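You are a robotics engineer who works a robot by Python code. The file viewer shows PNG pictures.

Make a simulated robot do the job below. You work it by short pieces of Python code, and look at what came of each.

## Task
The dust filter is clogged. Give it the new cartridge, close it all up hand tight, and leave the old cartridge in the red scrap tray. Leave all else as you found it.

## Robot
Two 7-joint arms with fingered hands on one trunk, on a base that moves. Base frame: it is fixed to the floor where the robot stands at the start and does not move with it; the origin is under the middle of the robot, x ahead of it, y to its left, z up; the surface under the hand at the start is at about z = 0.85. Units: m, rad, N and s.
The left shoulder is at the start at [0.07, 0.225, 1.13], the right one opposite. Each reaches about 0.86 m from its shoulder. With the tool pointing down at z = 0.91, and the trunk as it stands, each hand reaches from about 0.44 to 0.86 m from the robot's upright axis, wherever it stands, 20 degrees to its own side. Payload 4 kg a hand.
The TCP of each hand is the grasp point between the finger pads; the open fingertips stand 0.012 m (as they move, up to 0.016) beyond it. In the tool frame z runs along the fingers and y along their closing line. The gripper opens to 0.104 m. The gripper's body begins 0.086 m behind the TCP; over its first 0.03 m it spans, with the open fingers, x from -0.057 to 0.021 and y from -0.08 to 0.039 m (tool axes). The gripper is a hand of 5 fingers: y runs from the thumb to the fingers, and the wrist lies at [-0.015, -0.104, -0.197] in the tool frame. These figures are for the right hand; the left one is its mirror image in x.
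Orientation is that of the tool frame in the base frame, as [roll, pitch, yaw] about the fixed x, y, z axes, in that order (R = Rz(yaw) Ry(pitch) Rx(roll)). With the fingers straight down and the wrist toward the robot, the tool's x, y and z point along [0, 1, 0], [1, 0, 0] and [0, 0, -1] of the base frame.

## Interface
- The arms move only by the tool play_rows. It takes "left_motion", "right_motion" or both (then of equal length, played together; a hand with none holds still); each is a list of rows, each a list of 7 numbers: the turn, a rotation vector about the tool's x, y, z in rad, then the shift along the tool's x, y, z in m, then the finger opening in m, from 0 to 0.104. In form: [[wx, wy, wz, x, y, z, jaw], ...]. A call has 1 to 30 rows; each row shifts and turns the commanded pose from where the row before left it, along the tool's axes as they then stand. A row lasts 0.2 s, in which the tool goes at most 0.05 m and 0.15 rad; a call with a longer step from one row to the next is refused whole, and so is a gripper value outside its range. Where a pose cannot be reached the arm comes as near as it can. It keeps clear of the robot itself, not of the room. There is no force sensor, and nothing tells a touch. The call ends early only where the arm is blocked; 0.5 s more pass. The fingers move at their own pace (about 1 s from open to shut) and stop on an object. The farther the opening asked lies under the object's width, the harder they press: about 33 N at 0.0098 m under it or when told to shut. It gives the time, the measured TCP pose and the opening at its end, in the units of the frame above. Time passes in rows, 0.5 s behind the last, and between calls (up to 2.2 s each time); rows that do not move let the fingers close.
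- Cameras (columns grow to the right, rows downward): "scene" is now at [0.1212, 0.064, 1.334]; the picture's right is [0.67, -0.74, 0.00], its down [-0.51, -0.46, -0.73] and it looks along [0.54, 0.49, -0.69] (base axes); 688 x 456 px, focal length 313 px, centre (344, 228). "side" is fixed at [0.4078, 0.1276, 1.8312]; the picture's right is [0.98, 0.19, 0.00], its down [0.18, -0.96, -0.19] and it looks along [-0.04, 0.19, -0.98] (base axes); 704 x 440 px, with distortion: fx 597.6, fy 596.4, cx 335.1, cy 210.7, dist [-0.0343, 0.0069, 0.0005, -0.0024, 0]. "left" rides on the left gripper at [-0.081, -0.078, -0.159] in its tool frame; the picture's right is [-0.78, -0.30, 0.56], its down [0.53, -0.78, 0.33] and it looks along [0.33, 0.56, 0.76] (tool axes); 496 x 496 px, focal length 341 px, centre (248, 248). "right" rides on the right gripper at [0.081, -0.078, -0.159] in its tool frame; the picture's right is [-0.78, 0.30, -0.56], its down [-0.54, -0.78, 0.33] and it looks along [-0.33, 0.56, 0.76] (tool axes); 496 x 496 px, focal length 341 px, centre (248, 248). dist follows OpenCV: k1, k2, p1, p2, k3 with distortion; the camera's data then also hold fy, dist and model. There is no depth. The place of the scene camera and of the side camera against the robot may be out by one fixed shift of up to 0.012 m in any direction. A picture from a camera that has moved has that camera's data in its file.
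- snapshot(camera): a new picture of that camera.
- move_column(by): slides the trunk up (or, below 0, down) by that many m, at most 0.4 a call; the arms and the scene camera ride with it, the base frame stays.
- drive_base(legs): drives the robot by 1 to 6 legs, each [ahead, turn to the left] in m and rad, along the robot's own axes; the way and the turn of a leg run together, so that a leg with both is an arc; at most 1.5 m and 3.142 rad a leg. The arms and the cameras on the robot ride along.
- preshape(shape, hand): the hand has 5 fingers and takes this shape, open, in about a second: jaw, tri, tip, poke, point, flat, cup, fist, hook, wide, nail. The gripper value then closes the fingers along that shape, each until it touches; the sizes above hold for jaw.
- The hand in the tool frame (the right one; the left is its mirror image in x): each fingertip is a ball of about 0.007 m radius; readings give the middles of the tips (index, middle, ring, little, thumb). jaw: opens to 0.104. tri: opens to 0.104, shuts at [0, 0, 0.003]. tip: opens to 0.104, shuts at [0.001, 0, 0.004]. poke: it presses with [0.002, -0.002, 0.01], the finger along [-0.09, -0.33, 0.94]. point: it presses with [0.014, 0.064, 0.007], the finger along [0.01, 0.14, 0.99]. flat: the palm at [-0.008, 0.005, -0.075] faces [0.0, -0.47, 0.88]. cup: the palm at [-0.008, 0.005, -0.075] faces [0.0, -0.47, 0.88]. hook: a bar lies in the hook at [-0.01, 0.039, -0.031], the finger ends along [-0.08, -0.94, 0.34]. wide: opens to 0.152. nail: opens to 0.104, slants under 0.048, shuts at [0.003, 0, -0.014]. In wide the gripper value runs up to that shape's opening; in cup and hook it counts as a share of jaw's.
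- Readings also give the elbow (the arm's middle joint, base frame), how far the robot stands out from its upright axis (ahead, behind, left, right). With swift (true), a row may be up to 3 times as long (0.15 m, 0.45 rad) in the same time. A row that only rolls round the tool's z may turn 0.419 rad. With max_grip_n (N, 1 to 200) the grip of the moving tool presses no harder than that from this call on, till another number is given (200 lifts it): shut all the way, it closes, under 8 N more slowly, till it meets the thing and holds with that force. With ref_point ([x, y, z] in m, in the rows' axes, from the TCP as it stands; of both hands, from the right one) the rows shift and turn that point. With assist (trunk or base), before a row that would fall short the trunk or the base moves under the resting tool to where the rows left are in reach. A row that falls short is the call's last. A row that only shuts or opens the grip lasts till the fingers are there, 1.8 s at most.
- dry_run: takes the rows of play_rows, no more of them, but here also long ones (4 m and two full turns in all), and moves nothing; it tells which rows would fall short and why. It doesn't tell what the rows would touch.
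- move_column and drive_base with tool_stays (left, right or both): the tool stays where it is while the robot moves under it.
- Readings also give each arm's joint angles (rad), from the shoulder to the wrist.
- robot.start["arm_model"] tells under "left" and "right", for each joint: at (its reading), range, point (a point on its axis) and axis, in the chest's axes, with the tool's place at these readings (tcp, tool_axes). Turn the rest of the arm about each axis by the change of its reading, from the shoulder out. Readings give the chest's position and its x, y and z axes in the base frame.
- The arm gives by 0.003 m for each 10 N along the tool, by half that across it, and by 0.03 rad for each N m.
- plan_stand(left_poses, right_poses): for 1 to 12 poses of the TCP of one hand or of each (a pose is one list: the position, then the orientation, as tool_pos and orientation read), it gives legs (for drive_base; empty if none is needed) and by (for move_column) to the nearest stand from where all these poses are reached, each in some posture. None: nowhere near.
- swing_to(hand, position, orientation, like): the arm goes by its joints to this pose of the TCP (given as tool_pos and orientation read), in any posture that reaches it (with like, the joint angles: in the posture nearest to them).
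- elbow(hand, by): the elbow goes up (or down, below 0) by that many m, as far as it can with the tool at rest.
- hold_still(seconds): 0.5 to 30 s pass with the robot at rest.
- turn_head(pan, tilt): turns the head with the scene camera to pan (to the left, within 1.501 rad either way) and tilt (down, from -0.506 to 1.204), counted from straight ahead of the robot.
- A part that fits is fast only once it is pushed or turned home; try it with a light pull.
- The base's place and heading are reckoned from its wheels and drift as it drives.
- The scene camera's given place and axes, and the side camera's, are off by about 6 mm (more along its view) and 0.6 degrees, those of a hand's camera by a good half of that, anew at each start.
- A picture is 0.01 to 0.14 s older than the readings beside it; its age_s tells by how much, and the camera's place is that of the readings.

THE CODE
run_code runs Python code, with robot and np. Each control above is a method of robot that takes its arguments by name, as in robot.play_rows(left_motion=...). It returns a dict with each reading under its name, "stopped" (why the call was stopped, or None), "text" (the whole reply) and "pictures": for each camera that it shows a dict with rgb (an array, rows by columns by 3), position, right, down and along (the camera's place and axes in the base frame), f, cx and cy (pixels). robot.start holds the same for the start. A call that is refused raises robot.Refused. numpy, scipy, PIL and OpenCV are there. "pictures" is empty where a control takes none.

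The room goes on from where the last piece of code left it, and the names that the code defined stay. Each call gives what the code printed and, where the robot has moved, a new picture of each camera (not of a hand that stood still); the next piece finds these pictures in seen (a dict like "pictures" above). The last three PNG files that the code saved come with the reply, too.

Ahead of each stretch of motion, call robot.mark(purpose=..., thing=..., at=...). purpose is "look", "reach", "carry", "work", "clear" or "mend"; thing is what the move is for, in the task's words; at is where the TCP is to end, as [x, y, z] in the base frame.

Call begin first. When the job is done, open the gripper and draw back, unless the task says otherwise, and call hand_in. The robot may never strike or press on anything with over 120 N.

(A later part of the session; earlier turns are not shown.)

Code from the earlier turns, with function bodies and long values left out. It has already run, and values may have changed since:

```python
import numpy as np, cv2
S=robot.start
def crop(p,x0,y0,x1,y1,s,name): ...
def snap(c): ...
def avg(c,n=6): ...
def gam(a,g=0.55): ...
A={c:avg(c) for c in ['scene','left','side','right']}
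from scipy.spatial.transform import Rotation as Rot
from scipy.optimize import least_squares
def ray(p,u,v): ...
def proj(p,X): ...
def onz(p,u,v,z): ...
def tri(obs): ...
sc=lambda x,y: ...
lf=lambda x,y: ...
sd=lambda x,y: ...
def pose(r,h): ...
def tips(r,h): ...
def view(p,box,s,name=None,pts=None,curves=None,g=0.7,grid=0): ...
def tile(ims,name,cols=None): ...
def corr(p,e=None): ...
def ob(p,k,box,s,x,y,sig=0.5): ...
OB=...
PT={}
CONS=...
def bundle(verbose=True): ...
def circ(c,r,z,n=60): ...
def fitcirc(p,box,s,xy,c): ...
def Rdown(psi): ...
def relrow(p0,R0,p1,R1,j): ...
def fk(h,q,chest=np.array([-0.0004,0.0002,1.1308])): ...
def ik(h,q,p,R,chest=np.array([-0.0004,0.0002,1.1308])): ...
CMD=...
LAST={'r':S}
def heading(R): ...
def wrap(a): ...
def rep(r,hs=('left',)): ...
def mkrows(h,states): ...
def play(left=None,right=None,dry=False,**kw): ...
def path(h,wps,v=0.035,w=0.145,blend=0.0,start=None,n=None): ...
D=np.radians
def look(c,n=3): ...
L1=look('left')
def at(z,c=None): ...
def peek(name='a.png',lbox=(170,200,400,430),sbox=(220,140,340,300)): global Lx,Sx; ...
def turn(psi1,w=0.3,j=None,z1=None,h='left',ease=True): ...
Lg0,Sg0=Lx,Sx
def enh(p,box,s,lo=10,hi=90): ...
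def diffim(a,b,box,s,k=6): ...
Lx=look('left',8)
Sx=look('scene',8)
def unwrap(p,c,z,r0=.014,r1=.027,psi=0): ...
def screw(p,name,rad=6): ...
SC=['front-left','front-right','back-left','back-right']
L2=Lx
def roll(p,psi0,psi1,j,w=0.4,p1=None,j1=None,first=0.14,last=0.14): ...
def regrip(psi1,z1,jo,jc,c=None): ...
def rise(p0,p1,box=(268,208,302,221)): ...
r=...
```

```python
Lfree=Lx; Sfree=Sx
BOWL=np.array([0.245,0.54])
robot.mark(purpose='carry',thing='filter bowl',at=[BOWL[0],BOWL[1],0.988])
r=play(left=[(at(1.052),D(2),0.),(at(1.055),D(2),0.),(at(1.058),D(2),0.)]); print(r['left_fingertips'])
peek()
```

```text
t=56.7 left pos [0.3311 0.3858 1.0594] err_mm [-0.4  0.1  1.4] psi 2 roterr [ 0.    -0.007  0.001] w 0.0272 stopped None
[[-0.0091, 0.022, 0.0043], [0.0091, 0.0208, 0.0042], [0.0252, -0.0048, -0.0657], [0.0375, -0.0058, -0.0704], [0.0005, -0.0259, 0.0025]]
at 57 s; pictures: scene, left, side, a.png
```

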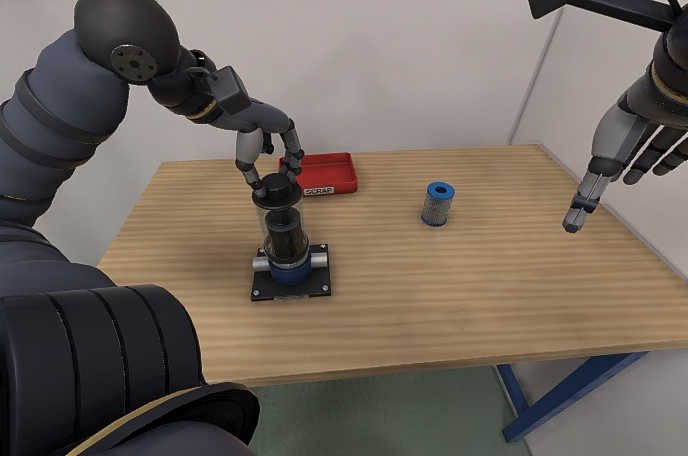

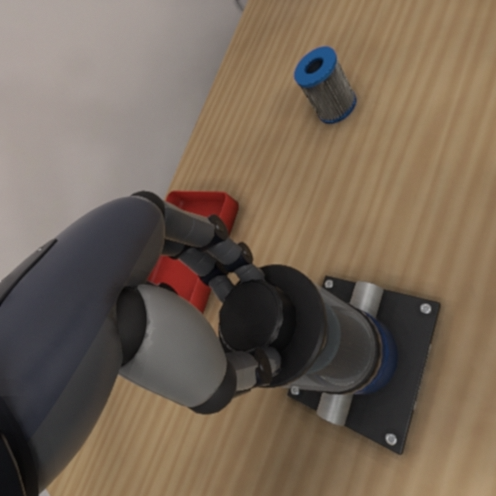

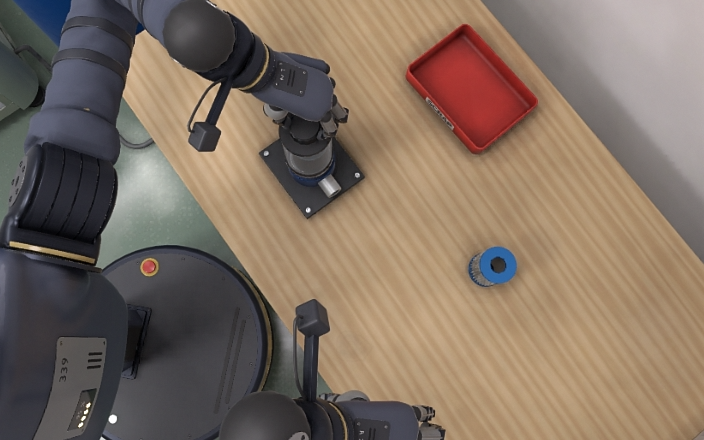

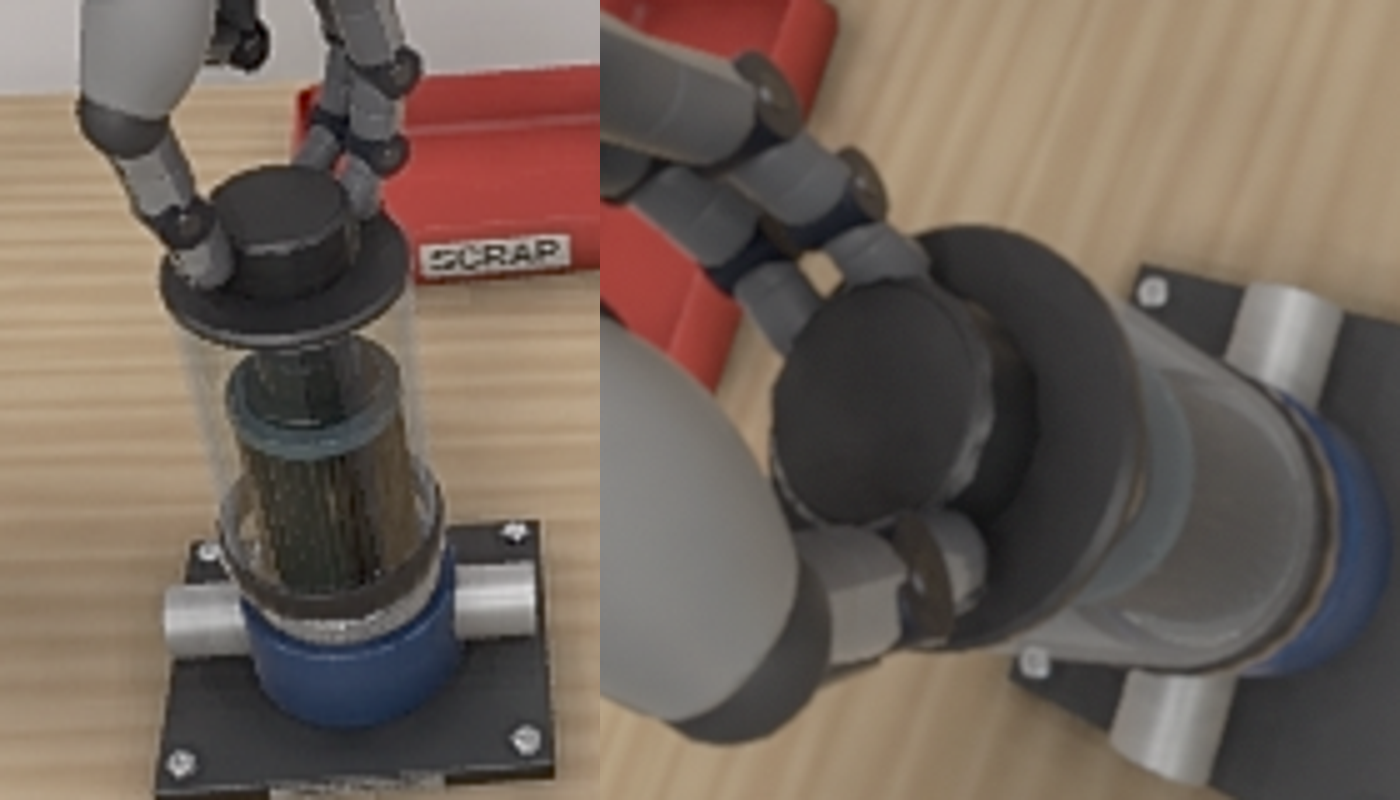

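```python
Lfree2=Lx
st=path('left',[(at(1.075),D(2),0.)],v=0.009)
st+=path('left',[(at(1.20),D(2),0.),(at(1.19,BOWL),D(-30),0.),(at(1.005,BOWL),D(-60),0.)],v=0.028,blend=2,start=st[-1])
st+=[(at(0.998,BOWL),D(-60),0.),(at(0.994,BOWL),D(-60),0.),(at(0.9915,BOWL),D(-60),0.)]
for s in st: print(s[0],round(np.degrees(s[1])))
play(left=st,dry=True)
```

```text
[0.3315 0.3857 1.0665] 2
[0.3315 0.3857 1.075 ] 2
[0.3315 0.3857 1.0819] 2
[0.3315 0.3857 1.1014] 2
[0.3315 0.3857 1.1285] 2
[0.3315 0.3857 1.1556] 2
[0.3309 0.3868 1.1815] 2
[0.3251 0.3972 1.196 ] 0
[0.3134 0.418  1.1979] -5
[0.3001 0.4417 1.1964] -10
[0.2869 0.4653 1.1948] -15
[0.2736 0.489  1.1933] -19
[0.2603 0.5126 1.1918] -24
[0.2497 0.5316 1.1852] -29
[0.2452 0.5397 1.1668] -34
[0.245 0.54  1.14 ] -38
[0.245  0.54   1.1128] -43
[0.245  0.54   1.0856] -47
[0.245  0.54   1.0585] -51
[0.245  0.54   1.0314] -56
[0.245  0.54   1.0119] -59
[0.245 0.54  1.005] -60
[0.245 0.54  0.998] -60
[0.245 0.54  0.994] -60
[0.245  0.54   0.9915] -60
every row is in reach
left fingertips at the last pose, as now bent (base frame): [[0.247, 0.515, 0.988], [0.263, 0.525, 0.988], [0.263, 0.555, 1.058], [0.273, 0.562, 1.063], [0.231, 0.561, 0.989]]
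at 57 s; pictures: scene, side
```

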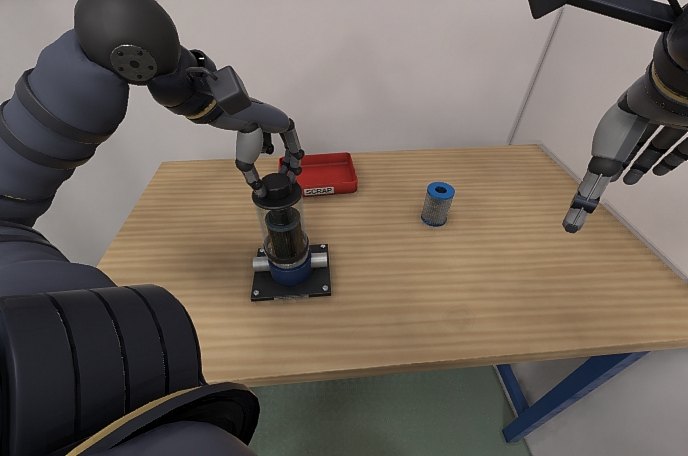

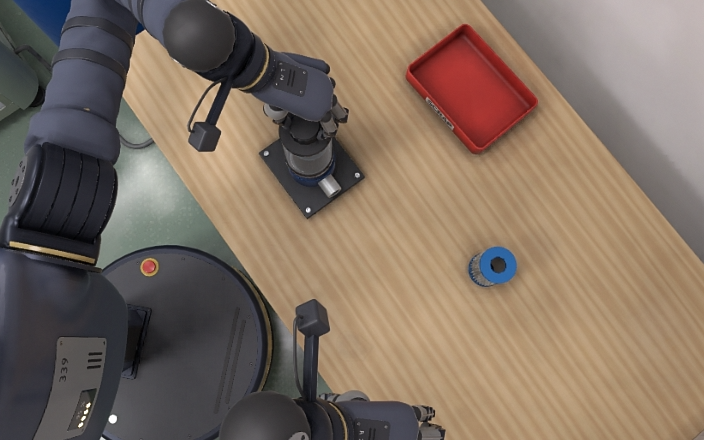

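```python
r=play(left=st); print(r['left_fingertips'], r['left_joint angles'])
peek(sbox=(150,140,350,310))
```

```text
t=62.2 left pos [0.2428 0.5392 0.9921] err_mm [-2.2 -0.8  0.6] psi -60 roterr [0.004 0.001 0.011] w 0.0 stopped None
[[-0.008, 0.0013, 0.0019], [0.0097, -0.0066, -0.0026], [0.0251, -0.004, -0.0641], [0.0363, -0.0059, -0.0698], [0.0008, 0.0091, -0.0013]] [1.728, 2.089, -1.452, 1.773, 2.173, -1.658, -1.246]
at 62 s; pictures: scene, left, side, a.png
```

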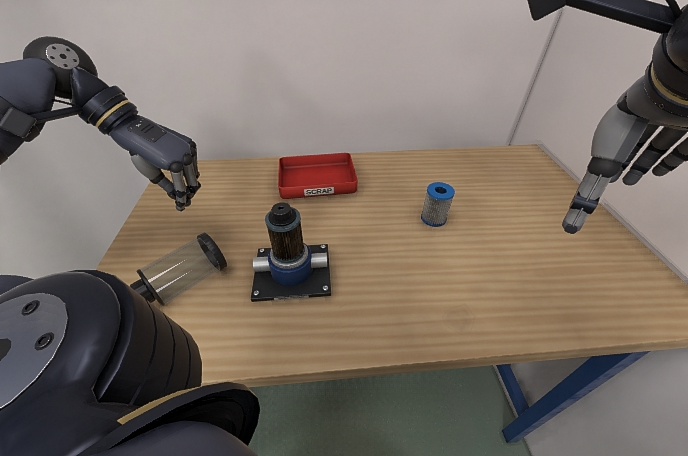

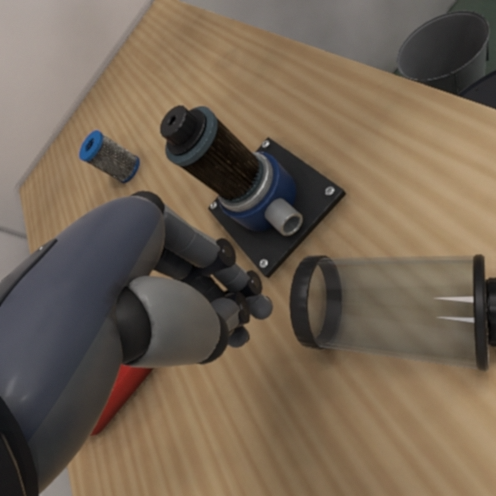

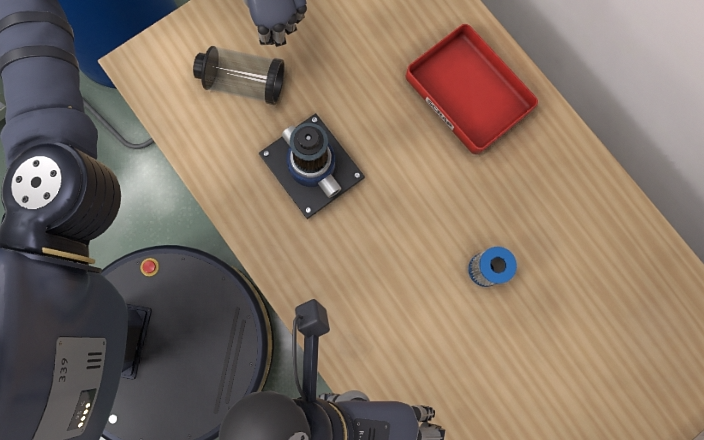

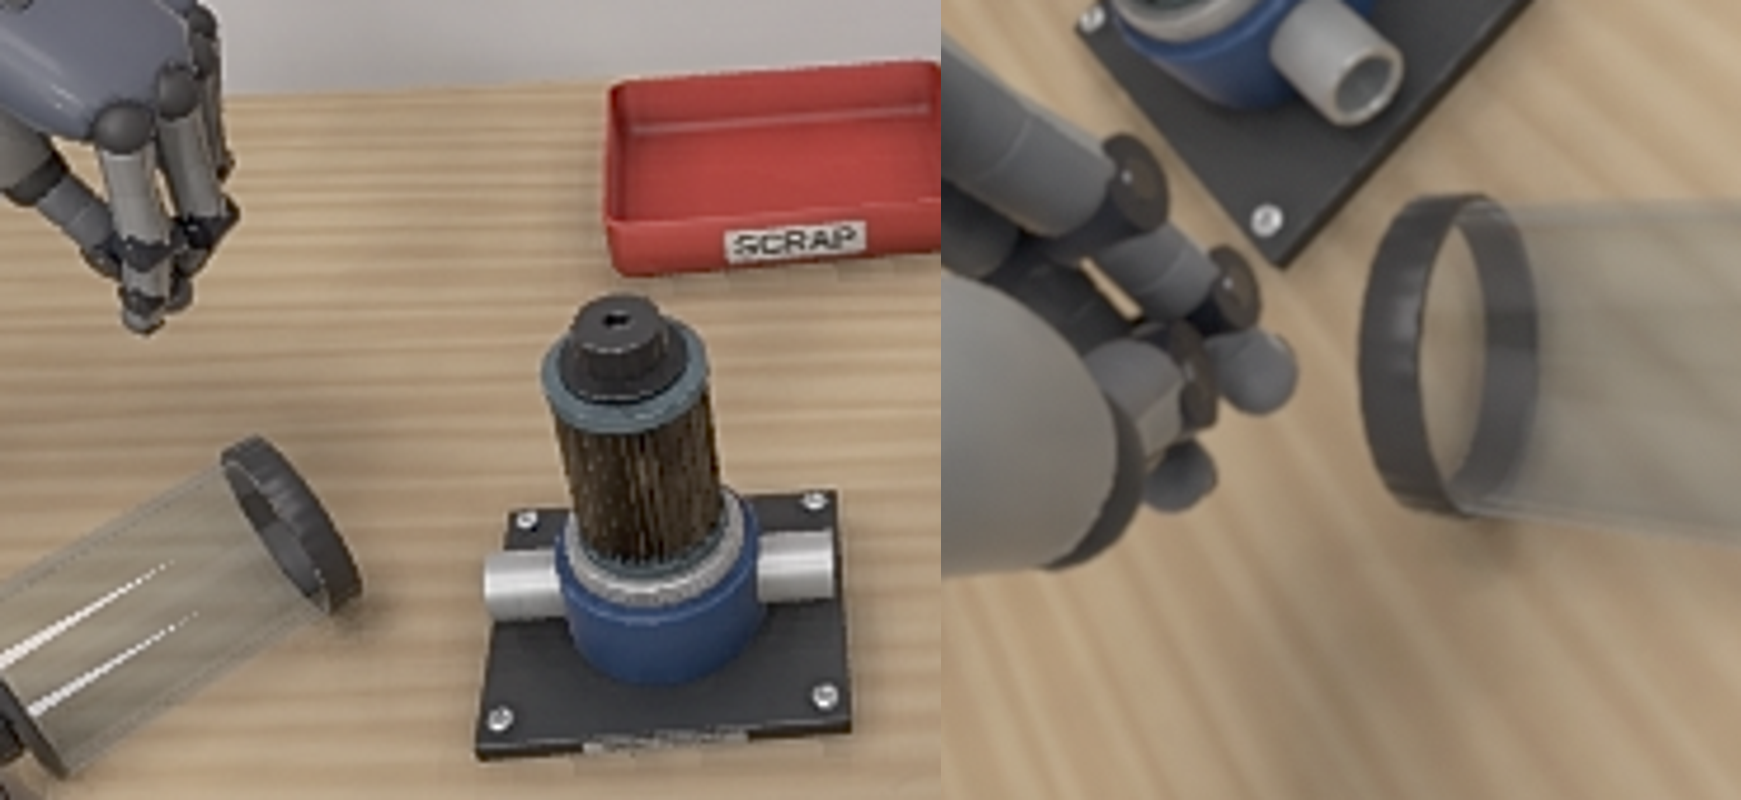

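```python
D1=look('side',4); S2=look('scene',4); L3=look('left',4)
tile([view(seen['side'],(180,30,330,130),5),view(D1,(180,30,330,130),5),view(S2,(110,220,250,320),5.3),view(L3,(280,230,496,390),3.3)],'a.png',2)
print(robot.snapshot(camera='side').keys())
```

```text
dict_keys(['stopped', 'text', 'taken', 'pictures'])
at 62 s; pictures: a.png
```

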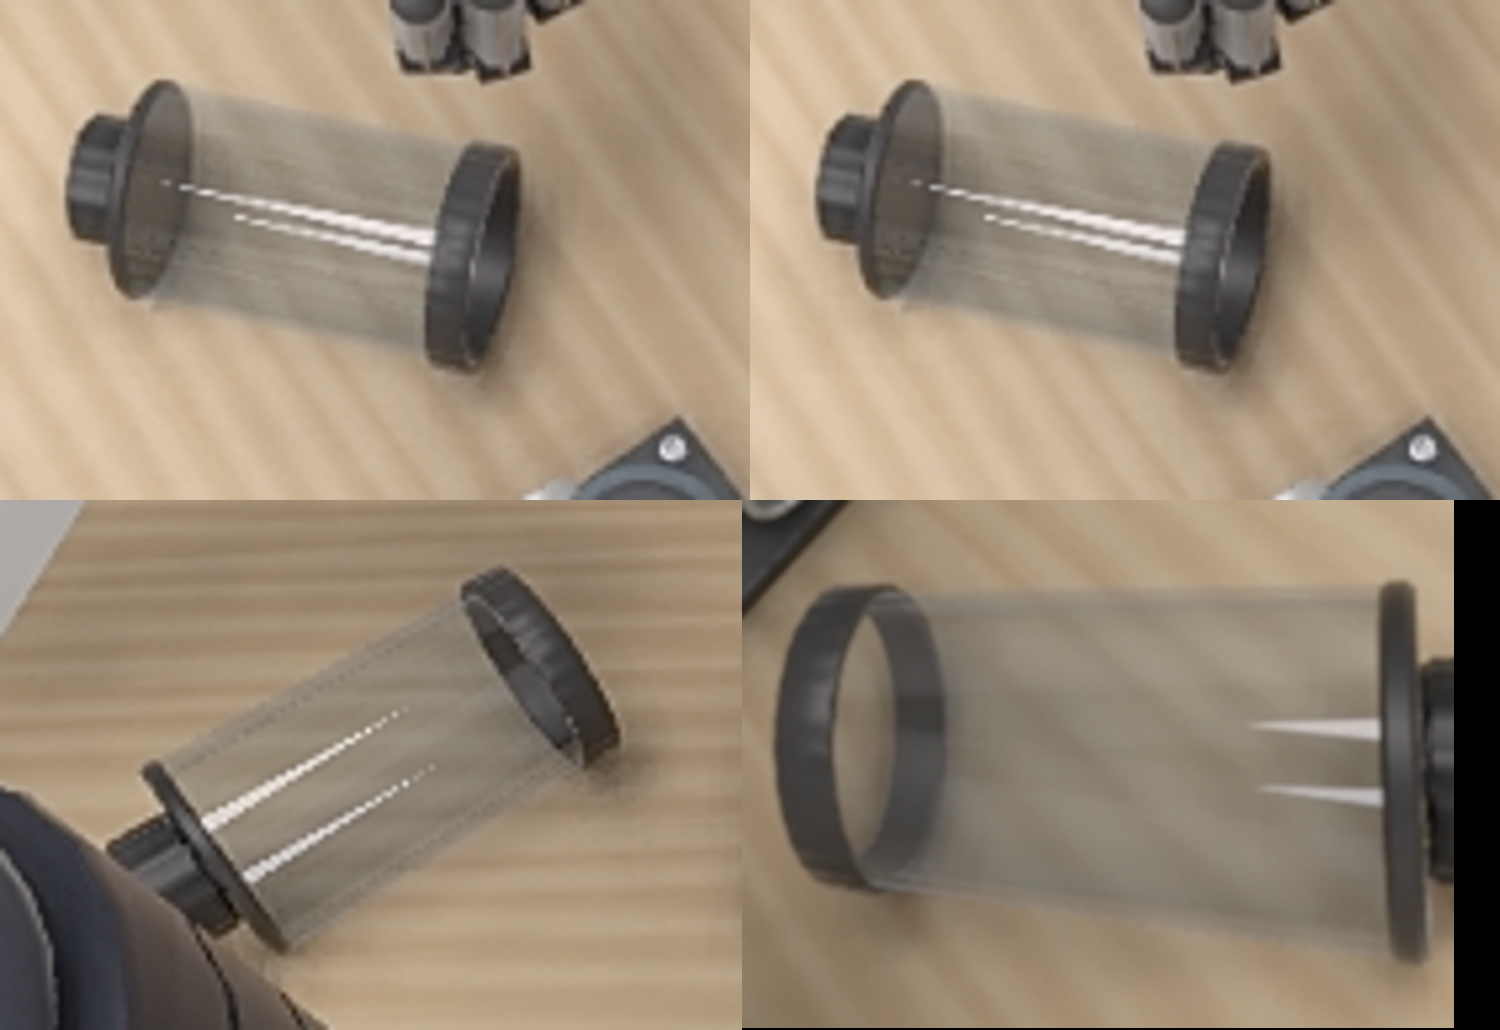

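```python
tile([view(corr(S2),(255,195,320,290),9,g=0.55,grid=10),view(corr(L3),(150,95,290,235),6,g=0.55,grid=10)],'a.png')
tile([view(corr(D1),(280,110,345,195),10,g=0.55,grid=10),view(corr(L3),(155,98,225,173),11,g=0.55,grid=10)],'b.png')
for n in SC:
    uv=np.array(screw(L3,n,5)); print(n,uv.round(1),(uv-proj(corr(L3),PT[n])[0]).round(1))
# where the knob sat in the hand
def tool_of(p):
    M0=np.c_[A['left']['right'],A['left']['down'],A['left']['along']]; p0,R0=pose(S,'left')
    M=np.c_[p['right'],p['down'],p['along']]; R=M@np.linalg.inv(R0.T@M0); U,_,Vt=np.linalg.svd(R); R=U@Vt
    return p['position']-R@(R0.T@(A['left']['position']-p0)),R
tile([enh(Lg0,(205,255,335,395),5),enh(Lfree2,(205,255,335,395),5)],'c.png')
```

```text
front-left [330.4 191.3] [-0.   0.3]
front-right [265.6 144. ] [-0.   0.6]
back-left [263.9 263.4] [-0.6 -0.2]
back-right [213. 205.] [-0.7 -0.2]
at 62 s; pictures: a.png, b.png, c.png
```

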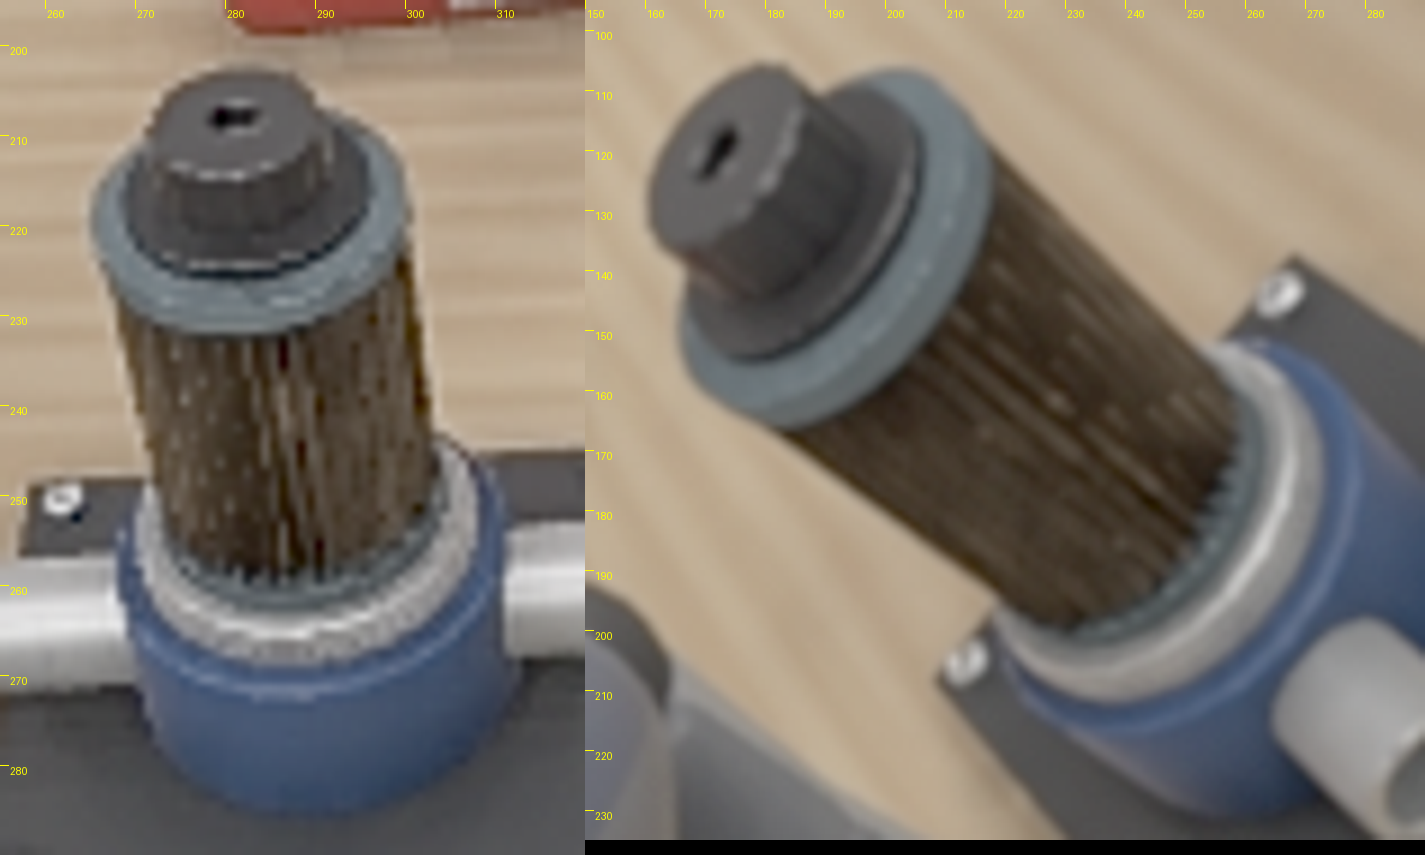

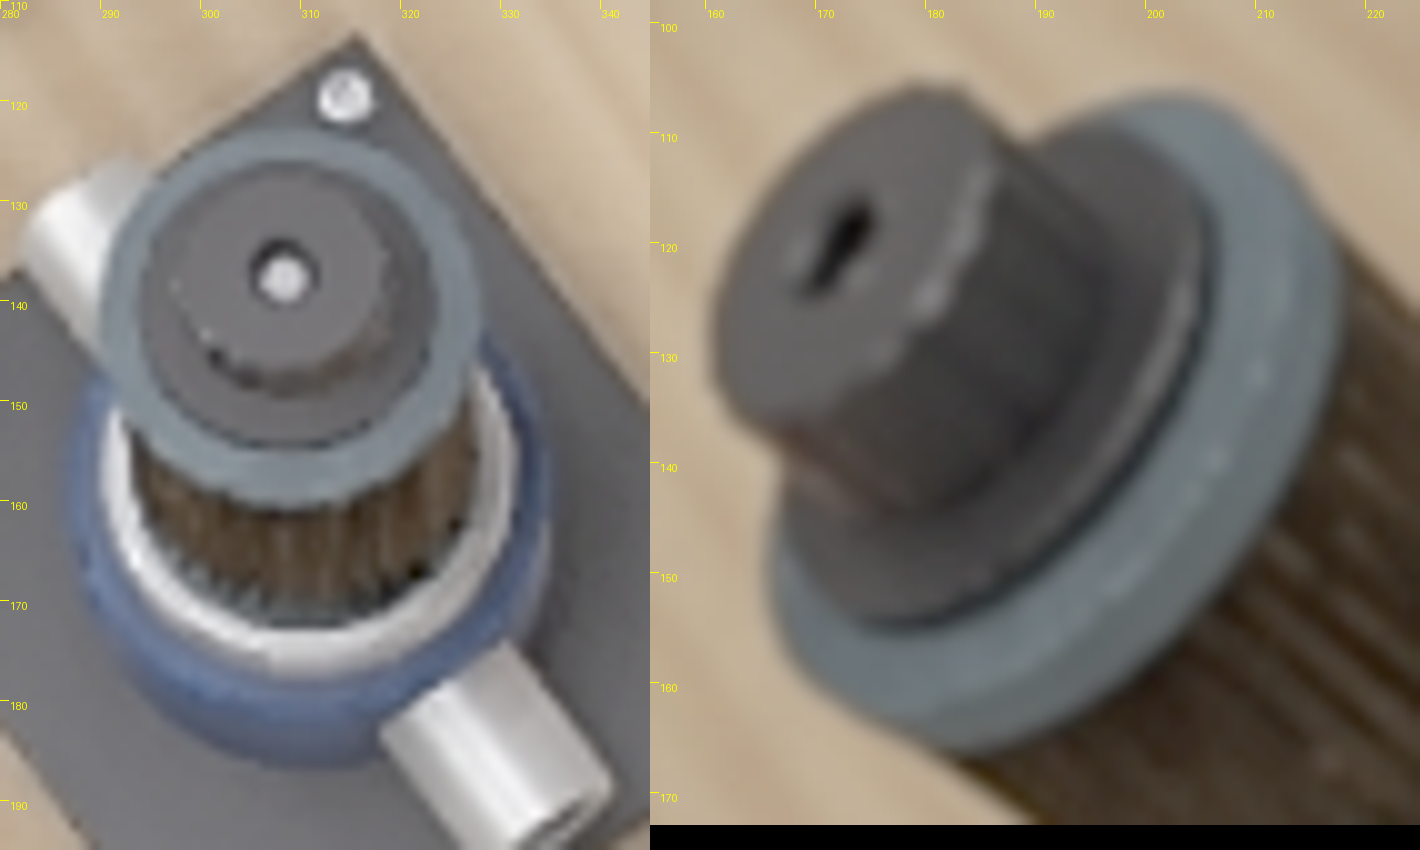

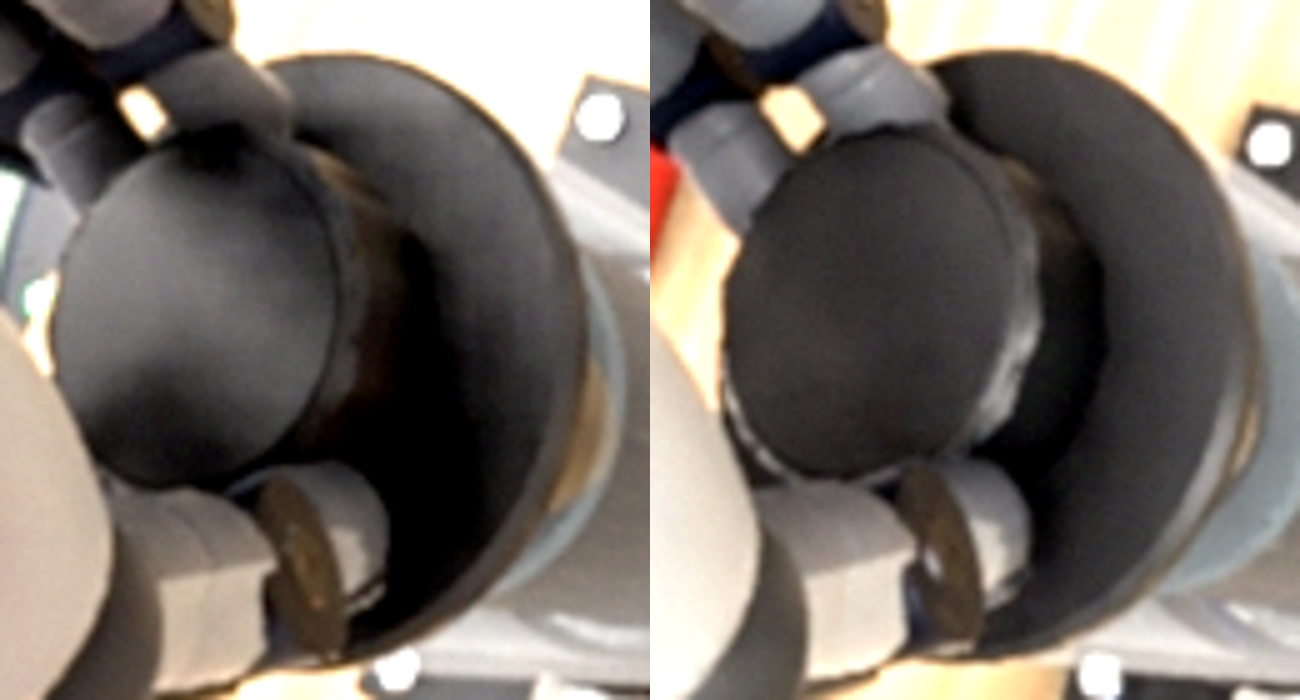

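```python
for n in SC: OB.append((L3,n,*screw(L3,n,5),0.6))
ob(D1,'back-left',(280,110),10,346,96,.4)
ob(S2,'nut',(255,195),9,234,118,.4); ob(L3,'nut',(155,98),11,186,248,.6); ob(D1,'nut',(280,110),10,283,271,.4)
CONS.append(lambda Q:(Q['nut']-Q['knob'])[:2]/1e-3)
bundle()
C=PT['nut']
def fitc(obs,c,x0=(0.02,0.98)):
    def f(x):
        out=[]
        cc=circ(c,x[0],x[1],720)
        for p,box,s,xy in obs:
            q=proj(corr(p),cc)
            for a,b in xy: out.append(np.linalg.norm(q-[box[0]+a/s,box[1]+b/s],axis=1).min())
        return out
    r=least_squares(f,x0,x_scale=1e-3,diff_step=1e-4); return r.x,np.round(r.fun,1)
print('nut top',fitc([(L3,(155,98),11,[(58,330),(270,80),(335,190),(180,410),(130,170)]),(S2,(255,195),9,[(146,135),(235,68),(322,120),(230,175)])],C,(0.015,1.0)))
print('nut body bottom',fitc([(L3,(155,98),11,[(240,520),(380,430),(455,290)]),(S2,(255,195),9,[(240,240),(170,215)])],C,(0.015,.987)))
print('flange bottom',fitc([(L3,(155,98),11,[(250,632),(440,520),(565,280),(130,520)]),(S2,(255,195),9,[(125,205),(240,280),(370,185)])],C,(0.022,.983)))
print('cart top',fitc([(L3,(155,98),11,[(115,570),(520,92),(610,370),(480,595)]),(S2,(255,195),9,[(90,215),(406,185),(250,312)])],C,(0.028,.983)))
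print('cart cap low',fitc([(L3,(155,98),11,[(330,752),(550,620),(695,290)]),(S2,(255,195),9,[(250,335),(350,310)])],C,(0.028,.978)))
print('cart bottom',fitc([(L3,(150,95),6,[(500,648),(620,590),(690,460)]),(S2,(255,195),9,[(290,612),(400,575),(190,585)])],C,(0.028,.908)))
print('thread low',fitc([(L3,(150,95),6,[(520,703),(660,620),(738,460)]),(S2,(255,195),9,[(290,667),(420,625),(170,625),(475,520)])],C,(0.033,.9)))
print('hole',fitc([(D1,(280,110),10,[(248,272),(283,238),(318,272),(283,305)])],C,(0.005,1.0)))
```

```text
cost 52.908068666623 99
scene [ 0.0009  0.0086  0.0048 -0.0054 -0.0032  0.0054]
side [0.0032 0.0001 0.0016 0.0011 0.009  0.0059]
left [ 0.0016 -0.0038 -0.0029  0.0057  0.0041  0.0055]
right [ 0.0006 -0.0009  0.      0.0017 -0.0012 -0.0021]
back-left [0.3211 0.4645 0.8626] [0.0003 0.0003 0.0008]
back-right [0.4095 0.382  0.8625] [0.0003 0.0003 0.0008]
front-left [0.2524 0.3911 0.8626] [0.0003 0.0003 0.0008]
front-right [0.3407 0.3086 0.8626] [0.0003 0.0003 0.0008]
knob [0.3308 0.3863 1.0408] [0.0003 0.0003 0.0007]
labP [0.5566 0.4902 0.8657] [0.0014 0.0013 0.0022]
labS [0.5022 0.5367 0.8657] [0.0012 0.0014 0.0022]
new [0.6454 0.2654 0.9271] [0.0014 0.0007 0.0017]
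nut [0.3311 0.3862 1.0092] [0.0004 0.0004 0.0007]
tc1 [1.1411 0.2072 0.8502] [0.0065 0.0017 0.0033]
tc2 [0.3478 0.9562 0.8502] [0.0017 0.0056 0.0034]
nut top (array([0.0149, 1.0085]), array([0.3, 0. , 0.2, 0.3, 0.2, 0.1, 0. , 0.3, 0.4]))
nut body bottom (array([0.013 , 0.9849]), array([4.5, 5.7, 0.3, 3.6, 1.4]))
flange bottom (array([0.0225, 0.9925]), array([0.1, 0.1, 0.3, 0.6, 0.8, 0.2, 0.5]))
cart top (array([0.0278, 0.9896]), array([0.1, 0.1, 0.7, 0.5, 0.1, 0.1, 0.2]))
cart cap low (array([0.0272, 0.9826]), array([0.1, 0.1, 0. , 0.3, 0.4]))
cart bottom (array([0.0286, 0.9109]), array([0.5, 0.2, 0.9, 0.2, 0.2, 0.2]))
thread low (array([0.0347, 0.9043]), array([0.6, 1. , 0.2, 0.7, 0.5, 0.2, 1. ]))
hole (array([0.005 , 1.0088]), array([0.2, 0. , 0.2, 0. ]))
at 62 s; pictures: none, as the robot has not moved
```

```python
F=np.array([0.3312,0.3860,1.009])
robot.mark(purpose='reach',thing='cartridge nut',at=list(at(1.0045)))
st=path('left',[([0.262,0.51,1.045],D(-85),0.048),(at(1.045),D(-165),0.048),(at(1.014),D(-175),0.048)],v=0.028,blend=2)
st+=[(at(1.008),D(-175),0.046),(at(1.005),D(-175),0.044)]
r=play(left=st); print(r['left_fingertips'], r['left_joint angles'])
peek(sbox=(235,170,325,290))
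```

```text
t=66.8 left pos [0.3315 0.3846 1.0051] err_mm [ 0.3 -1.4  0.1] psi -175 roterr [-0.004  0.     0.008] w 0.0437 stopped None
[[-0.0089, 0.0288, 0.0038], [0.0085, 0.0285, 0.0033], [0.0257, -0.0063, -0.0554], [0.0358, -0.0081, -0.0619], [-0.0002, -0.03, 0.003]] [-0.48, 2.065, 0.421, 1.904, 2.321, -1.868, -2.531]
at 67 s; pictures: scene, left, side, a.png
```

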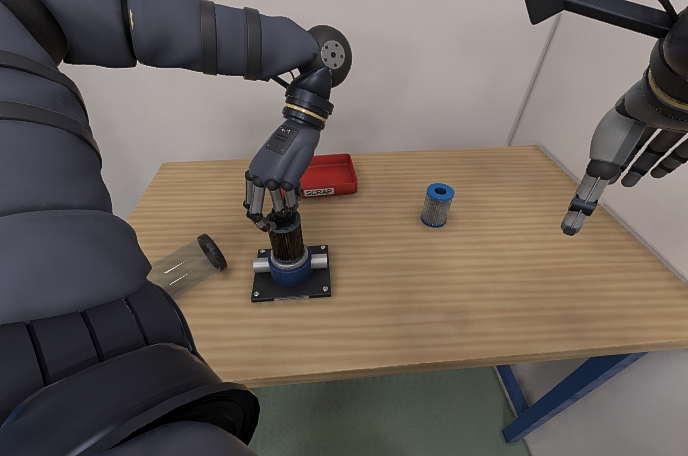

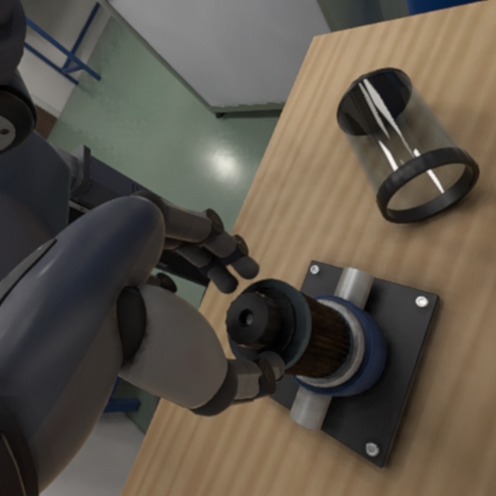

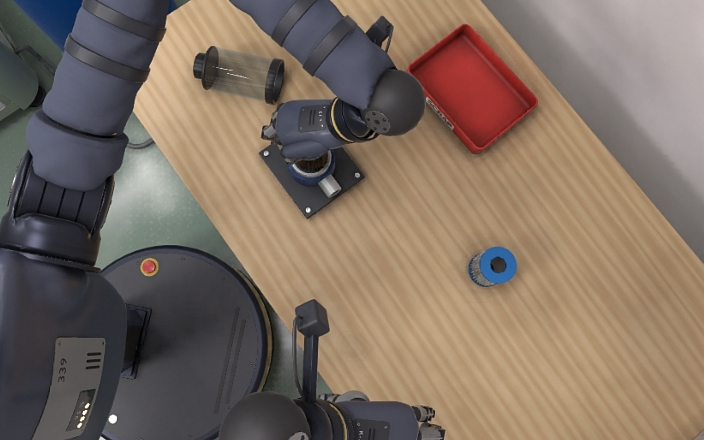

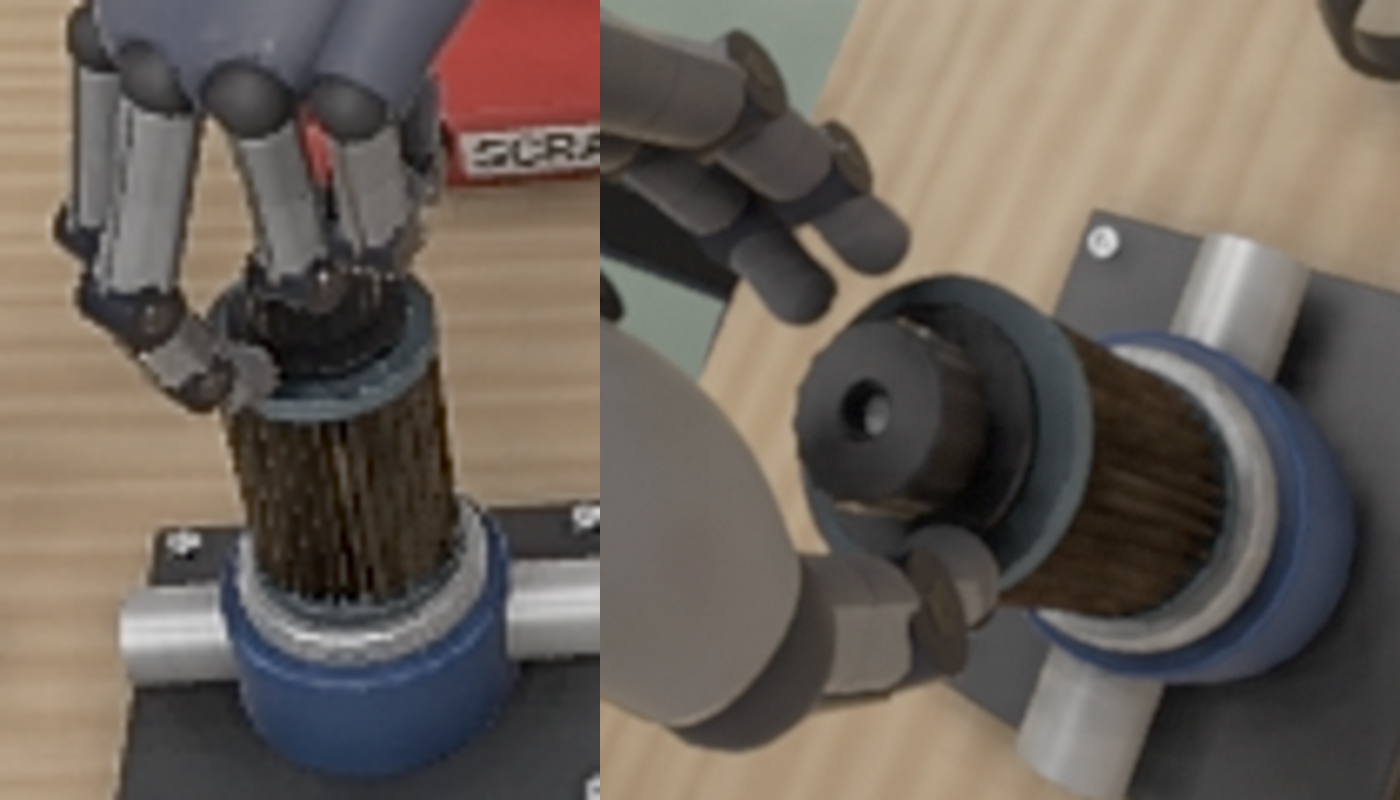

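```python
def refine(p,names=None,rad=6,verbose=True):
    """hand picture with its pose refined on the plate screws; returns picture, TCP"""
    q0=corr(p); obs=[]
    for n in names or SC:
        u0=proj(q0,PT[n])[0]
        if not(10<u0[0]<486 and 10<u0[1]<486): continue
        uv=np.array(screw(p,n,rad)); 
        px=p['rgb'][int(uv[1])-1:int(uv[1])+2,int(uv[0])-1:int(uv[0])+2].astype(float).mean((0,1))
        if np.linalg.norm(uv-u0)<5 and px.min()>105 and px.max()-px.min()<25: obs.append((n,uv))
    t0,R0_=tool_of(p)
    def mk(x):
        R=Rot.from_rotvec(x[3:]).as_matrix(); q=dict(q0); q['position']=t0+x[:3]+R@(q0['position']-t0)
        for k in ('right','down','along'): q[k]=R@q0[k]
        return q
    def f(x):
        q=mk(x); return np.r_[np.concatenate([(proj(q,PT[n])[0]-uv)/0.25 for n,uv in obs]) if obs else [],x[:3]/0.001,x[3:]/0.002]
    s=least_squares(f,np.zeros(6),x_scale=1e-3)
    if verbose: print('screws',[n for n,_ in obs],'shift mm',(s.x[:3]*1e3).round(1),'rot',s.x[3:].round(4),'TCP',t0+s.x[:3],'cost',round(2*s.cost,1))
    return mk(s.x),t0+s.x[:3],Rot.from_rotvec(s.x[3:]).as_matrix()@R0_
Ln0=look('left',4); Sn0=look('scene',3)
q,t,R=refine(Ln0)
cs=[circ(C,.015,1.009),circ(C,.0225,.992),circ(C,.028,.988),circ(C,.005,1.009)]
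view(q,(205,255,335,385),7,'a.png',curves=cs,g=0.5)
for p in (L1,Lg0,L2,Lfree,Lfree2): refine(p)
```

```text
screws ['front-left', 'back-left', 'back-right'] shift mm [-0.3  0.1 -0.9] rot [-0.0006 -0.0005 -0.0033] TCP [0.3276 0.3874 1.0049] cost 11.9
screws ['front-left', 'front-right', 'back-left', 'back-right'] shift mm [-0.4 -0.  -0.6] rot [-0.0001 -0.0002 -0.005 ] TCP [0.3294 0.3888 1.0682] cost 54.0
screws ['front-left', 'front-right', 'back-left', 'back-right'] shift mm [ 0.6 -1.1  0.3] rot [-0.0014 -0.0002 -0.0008] TCP [0.3288 0.3892 1.0378] cost 19.0
screws ['front-left', 'front-right', 'back-left', 'back-right'] shift mm [-1.2  1.1 -1.5] rot [ 0.0007  0.0014 -0.0009] TCP [0.3327 0.3852 1.0372] cost 12.6
screws ['front-left', 'front-right', 'back-left', 'back-right'] shift mm [-1.2  1.5  0.6] rot [ 0.0007  0.0014 -0.0009] TCP [0.3307 0.3853 1.051 ] cost 7.9
screws ['front-left', 'front-right', 'back-right'] shift mm [-0.4  2.  -0.8] rot [0.0015 0.     0.0013] TCP [0.3303 0.3845 1.0594] cost 8.0
at 67 s; pictures: a.png
```

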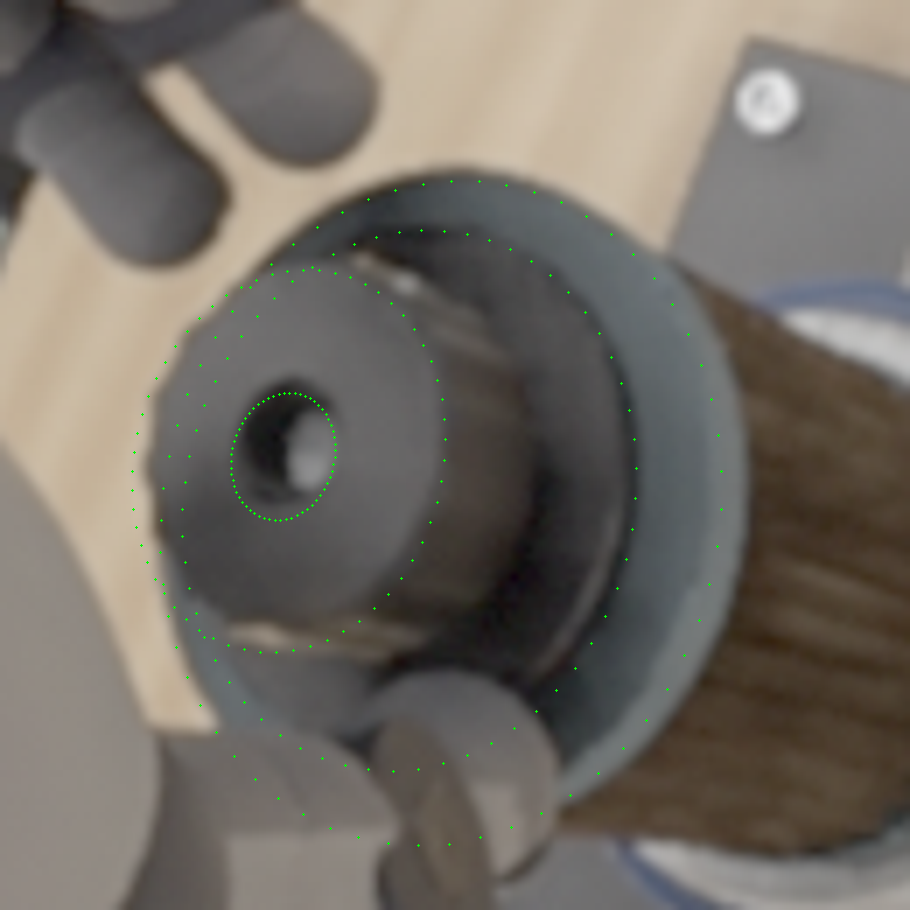

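```python
def RR(psi,e): return Rot.from_rotvec(e).as_matrix()@Rdown(D(psi))
recs=[(A['left'],*pose(S,'left')),(S['pictures']['left'],*pose(S,'left')),(L1,np.array([0.3326,0.3873,1.0671]),RR(-175,[-.001,.003,-.003])),(Lg0,np.array([0.3301,0.386,1.036]),RR(-175,[0,.002,0])),
(L2,np.array([0.3341,0.3842,1.0379]),RR(5,[-.002,-.008,.001])),(Lfree,np.array([0.3322,0.3851,1.0511]),RR(2,[.001,-.008,.004])),(Lfree2,np.array([0.3311,0.3858,1.0594]),RR(2,[0,-.007,.001])),(L3,np.array([0.2428,0.5392,0.9921]),RR(-60,[.004,.001,.011])),(Ln0,*pose(LAST['r'],'left'))]
for p,t,R in recs:
    print(R.T@(p['position']-t),R.T@p['right'],R.T@p['along'])
```

```text
[-0.0786 -0.0796 -0.1583] [-0.7769 -0.2962  0.5556] [0.3327 0.5561 0.7616]
[-0.0786 -0.0796 -0.1583] [-0.7769 -0.2962  0.5556] [0.3327 0.5561 0.7616]
[-0.0811 -0.0768 -0.1597] [-0.7752 -0.2952  0.5585] [0.3363 0.5555 0.7605]
[-0.0837 -0.0781 -0.1594] [-0.775  -0.2953  0.5585] [0.3362 0.5558 0.7604]
[-0.0793 -0.0799 -0.1587] [-0.7739 -0.2973  0.5592] [0.3352 0.5567 0.7601]
[-0.0801 -0.0795 -0.1577] [-0.7774 -0.2957  0.5554] [0.3339 0.5542 0.7624]
[-0.0821 -0.08   -0.1589] [-0.776  -0.2969  0.5564] [0.3337 0.5554 0.7616]
[-0.0816 -0.0804 -0.1589] [-0.7747 -0.2963  0.5588] [0.3361 0.5555 0.7606]
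[-0.0821 -0.0762 -0.1587] [-0.7753 -0.2965  0.5577] [0.3348 0.5559 0.7609]
at 67 s; pictures: none, as the robot has not moved
```

```python
MT=np.array([-0.0811,-0.0783,-0.1589])
Mc=np.mean([R.T@np.c_[p['right'],p['down'],p['along']] for p,t,R in recs[1:]],0); U,_,Vt=np.linalg.svd(Mc); Mc=U@Vt
def tool_of(p):
    M=np.c_[p['right'],p['down'],p['along']]; U,_,Vt=np.linalg.svd(M@Mc.T); R=U@Vt
    return p['position']-R@MT,R
cm={'L1':(L1,[0.3323,0.3871,1.0675]),'Lg0':(Lg0,[0.3308,0.3862,1.0365]),'L2':(L2,[0.3308,0.3862,1.0365]),'Lfree':(Lfree,[0.3315,0.3857,1.0495]),'Lfree2':(Lfree2,[0.3315,0.3857,1.058]),'L3':(L3,[0.245,0.54,0.9915]),'Ln0':(Ln0,[0.3312,0.386,1.005])}
for k,(p,c) in cm.items():
    t,R=tool_of(p); q,t2,R2=refine(p,verbose=False); print(k,((t-c)*1e3).round(1),((t2-c)*1e3).round(1))
# redo the fit with the fingertips tied to the camera-derived hand pose
dl=tool_of(A['left'])[0]-pose(S,'left')[0]; print(dl)
OB=[(p,(k if isinstance(k,str) else k+[-0.0014,0.0011,0]),u,v,s) for p,k,u,v,s in OB]
for n in ['front-left','back-left','back-right']: OB.append((Ln0,n,*screw(Ln0,n,7),0.6))
ob(Ln0,'nut',(205,255),7,290,440,0.6)
for n in ['front-left','front-right','back-right']: OB.append((Lfree2,n,*screw(Lfree2,n,7),0.6))
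bundle()
```

```text
L1 [-1.1 -0.2  0.5] [-1.6 -0.3 -0.1]
Lg0 [-1.2  2.1  0.2] [-0.6  1.   0.4]
L2 [ 1.7 -0.1  1.4] [ 0.5  0.9 -0.1]
Lfree [-0.8  0.1  0.1] [-2.1  1.6  0.7]
Lfree2 [-2.1 -1.2  1.3] [-2.4  0.9  0.5]
L3 [-3.5  0.9  0.7] [-3.5  0.9  0.1]
Ln0 [-2.  -0.6 -0.1] [-2.3 -0.5 -1. ]
[-0.0012  0.0021 -0.0008]
  res left front-left [-1.2  0.7]
  res left front-right [-1.6  1. ]
cost 86.65946707209372 113
scene [-0.002   0.0085  0.0054 -0.0057  0.0013  0.0046]
side [ 0.0018 -0.0026  0.0019 -0.0018  0.0101  0.007 ]
left [ 0.0011 -0.0024 -0.0027  0.0089  0.0057  0.006 ]
right [-0.0009 -0.0004 -0.0001  0.0013  0.0013  0.0003]
back-left [0.3213 0.4642 0.8624] [0.0002 0.0002 0.0008]
back-right [0.4095 0.3814 0.8623] [0.0002 0.0003 0.0008]
front-left [0.2525 0.3909 0.8623] [0.0002 0.0002 0.0008]
front-right [0.3407 0.3081 0.8623] [0.0003 0.0003 0.0008]
knob [0.3307 0.3863 1.0408] [0.0003 0.0003 0.0007]
labP [0.5567 0.4895 0.8657] [0.0014 0.0012 0.0022]
labS [0.5024 0.536  0.8657] [0.0012 0.0014 0.0022]
new [0.6449 0.2649 0.9276] [0.0014 0.0007 0.0016]
nut [0.3309 0.3864 1.0092] [0.0003 0.0003 0.0006]
tc1 [1.1424 0.2055 0.8504] [0.0065 0.0016 0.0033]
tc2 [0.3489 0.9531 0.8504] [0.0017 0.0055 0.0033]
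at 67 s; pictures: none, as the robot has not moved
```

```python
CMD['left']['p']=CMD['left']['p']+[-0.0017,0.0004,0]
BIAS=np.array([0.0014,-0.0011,0])
def rep(r,hs=('left',)):
    LAST['r']=r
    for h in hs:
        p,R=pose(r,h); p=p-BIAS; c=CMD[h]; Rc=c.get('R',Rdown(c['psi'])); e=Rot.from_matrix(R@Rc.T).as_rotvec()
        print(f"t={r['time']} {h} pos {p} err_mm {((p-c['p'])*1e3).round(1)} psi {np.degrees(c['psi']):.0f} roterr {e.round(3)} w {r[h+'_gripper_width']} stopped {r['stopped']}\n   tips {[r[h+'_fingertips'][i] for i in (0,1,4)]} q {r[h+'_joint angles']}")
    if r['stopped'] or 'short' in r['text']: print(r['text'])
F=np.array([0.3309,0.3862,1.009])
robot.mark(purpose='work',thing='cartridge nut (unscrew)',at=list(at(1.005)))
r=play(left=[(at(1.005),D(-175),0.038),(at(1.005),D(-175),0.0)],max_grip_n=22)
Ln1=look('left',3)
if r['left_gripper_width']>0.008:
    st=turn(D(-155),w=0.09); st+=roll(at(1.005),D(-155),D(2),0.0,0.3,at(1.006),first=0.14)
    r=play(left=st)
def npeek():
    global Lx,Sx
    Lx=look('left',3); Sx=look('scene',3)
    tile([view(corr(Sx),(245,175,320,245),10,g=0.55),view(corr(Lx),(200,250,335,385),5.2,g=0.55)],'a.png')
npeek()
```

```text
t=68.2 left pos [0.3306 0.3853 1.0052] err_mm [-0.3 -0.9  0.2] psi -175 roterr [-0.004  0.002  0.01 ] w 0.0266 stopped None
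   tips [[-0.0086, 0.0189, 0.0043], [0.0084, 0.0217, 0.0044], [0.0002, -0.0208, 0.0028]] q [-0.483, 2.068, 0.422, 1.902, 2.323, -1.868, -2.531]
t=72.1 left pos [0.3308 0.3859 1.0061] err_mm [-0.1 -0.3  0.1] psi 2 roterr [-0.003 -0.012  0.007] w 0.0224 stopped None
   tips [[-0.0086, 0.0156, 0.0028], [0.0082, 0.0233, 0.0054], [0.0025, -0.0188, 0.0021]] q [0.419, 2.574, -0.689, 2.498, 1.801, -0.279, 0.531]
at 72 s; pictures: scene, left, side, a.png
```

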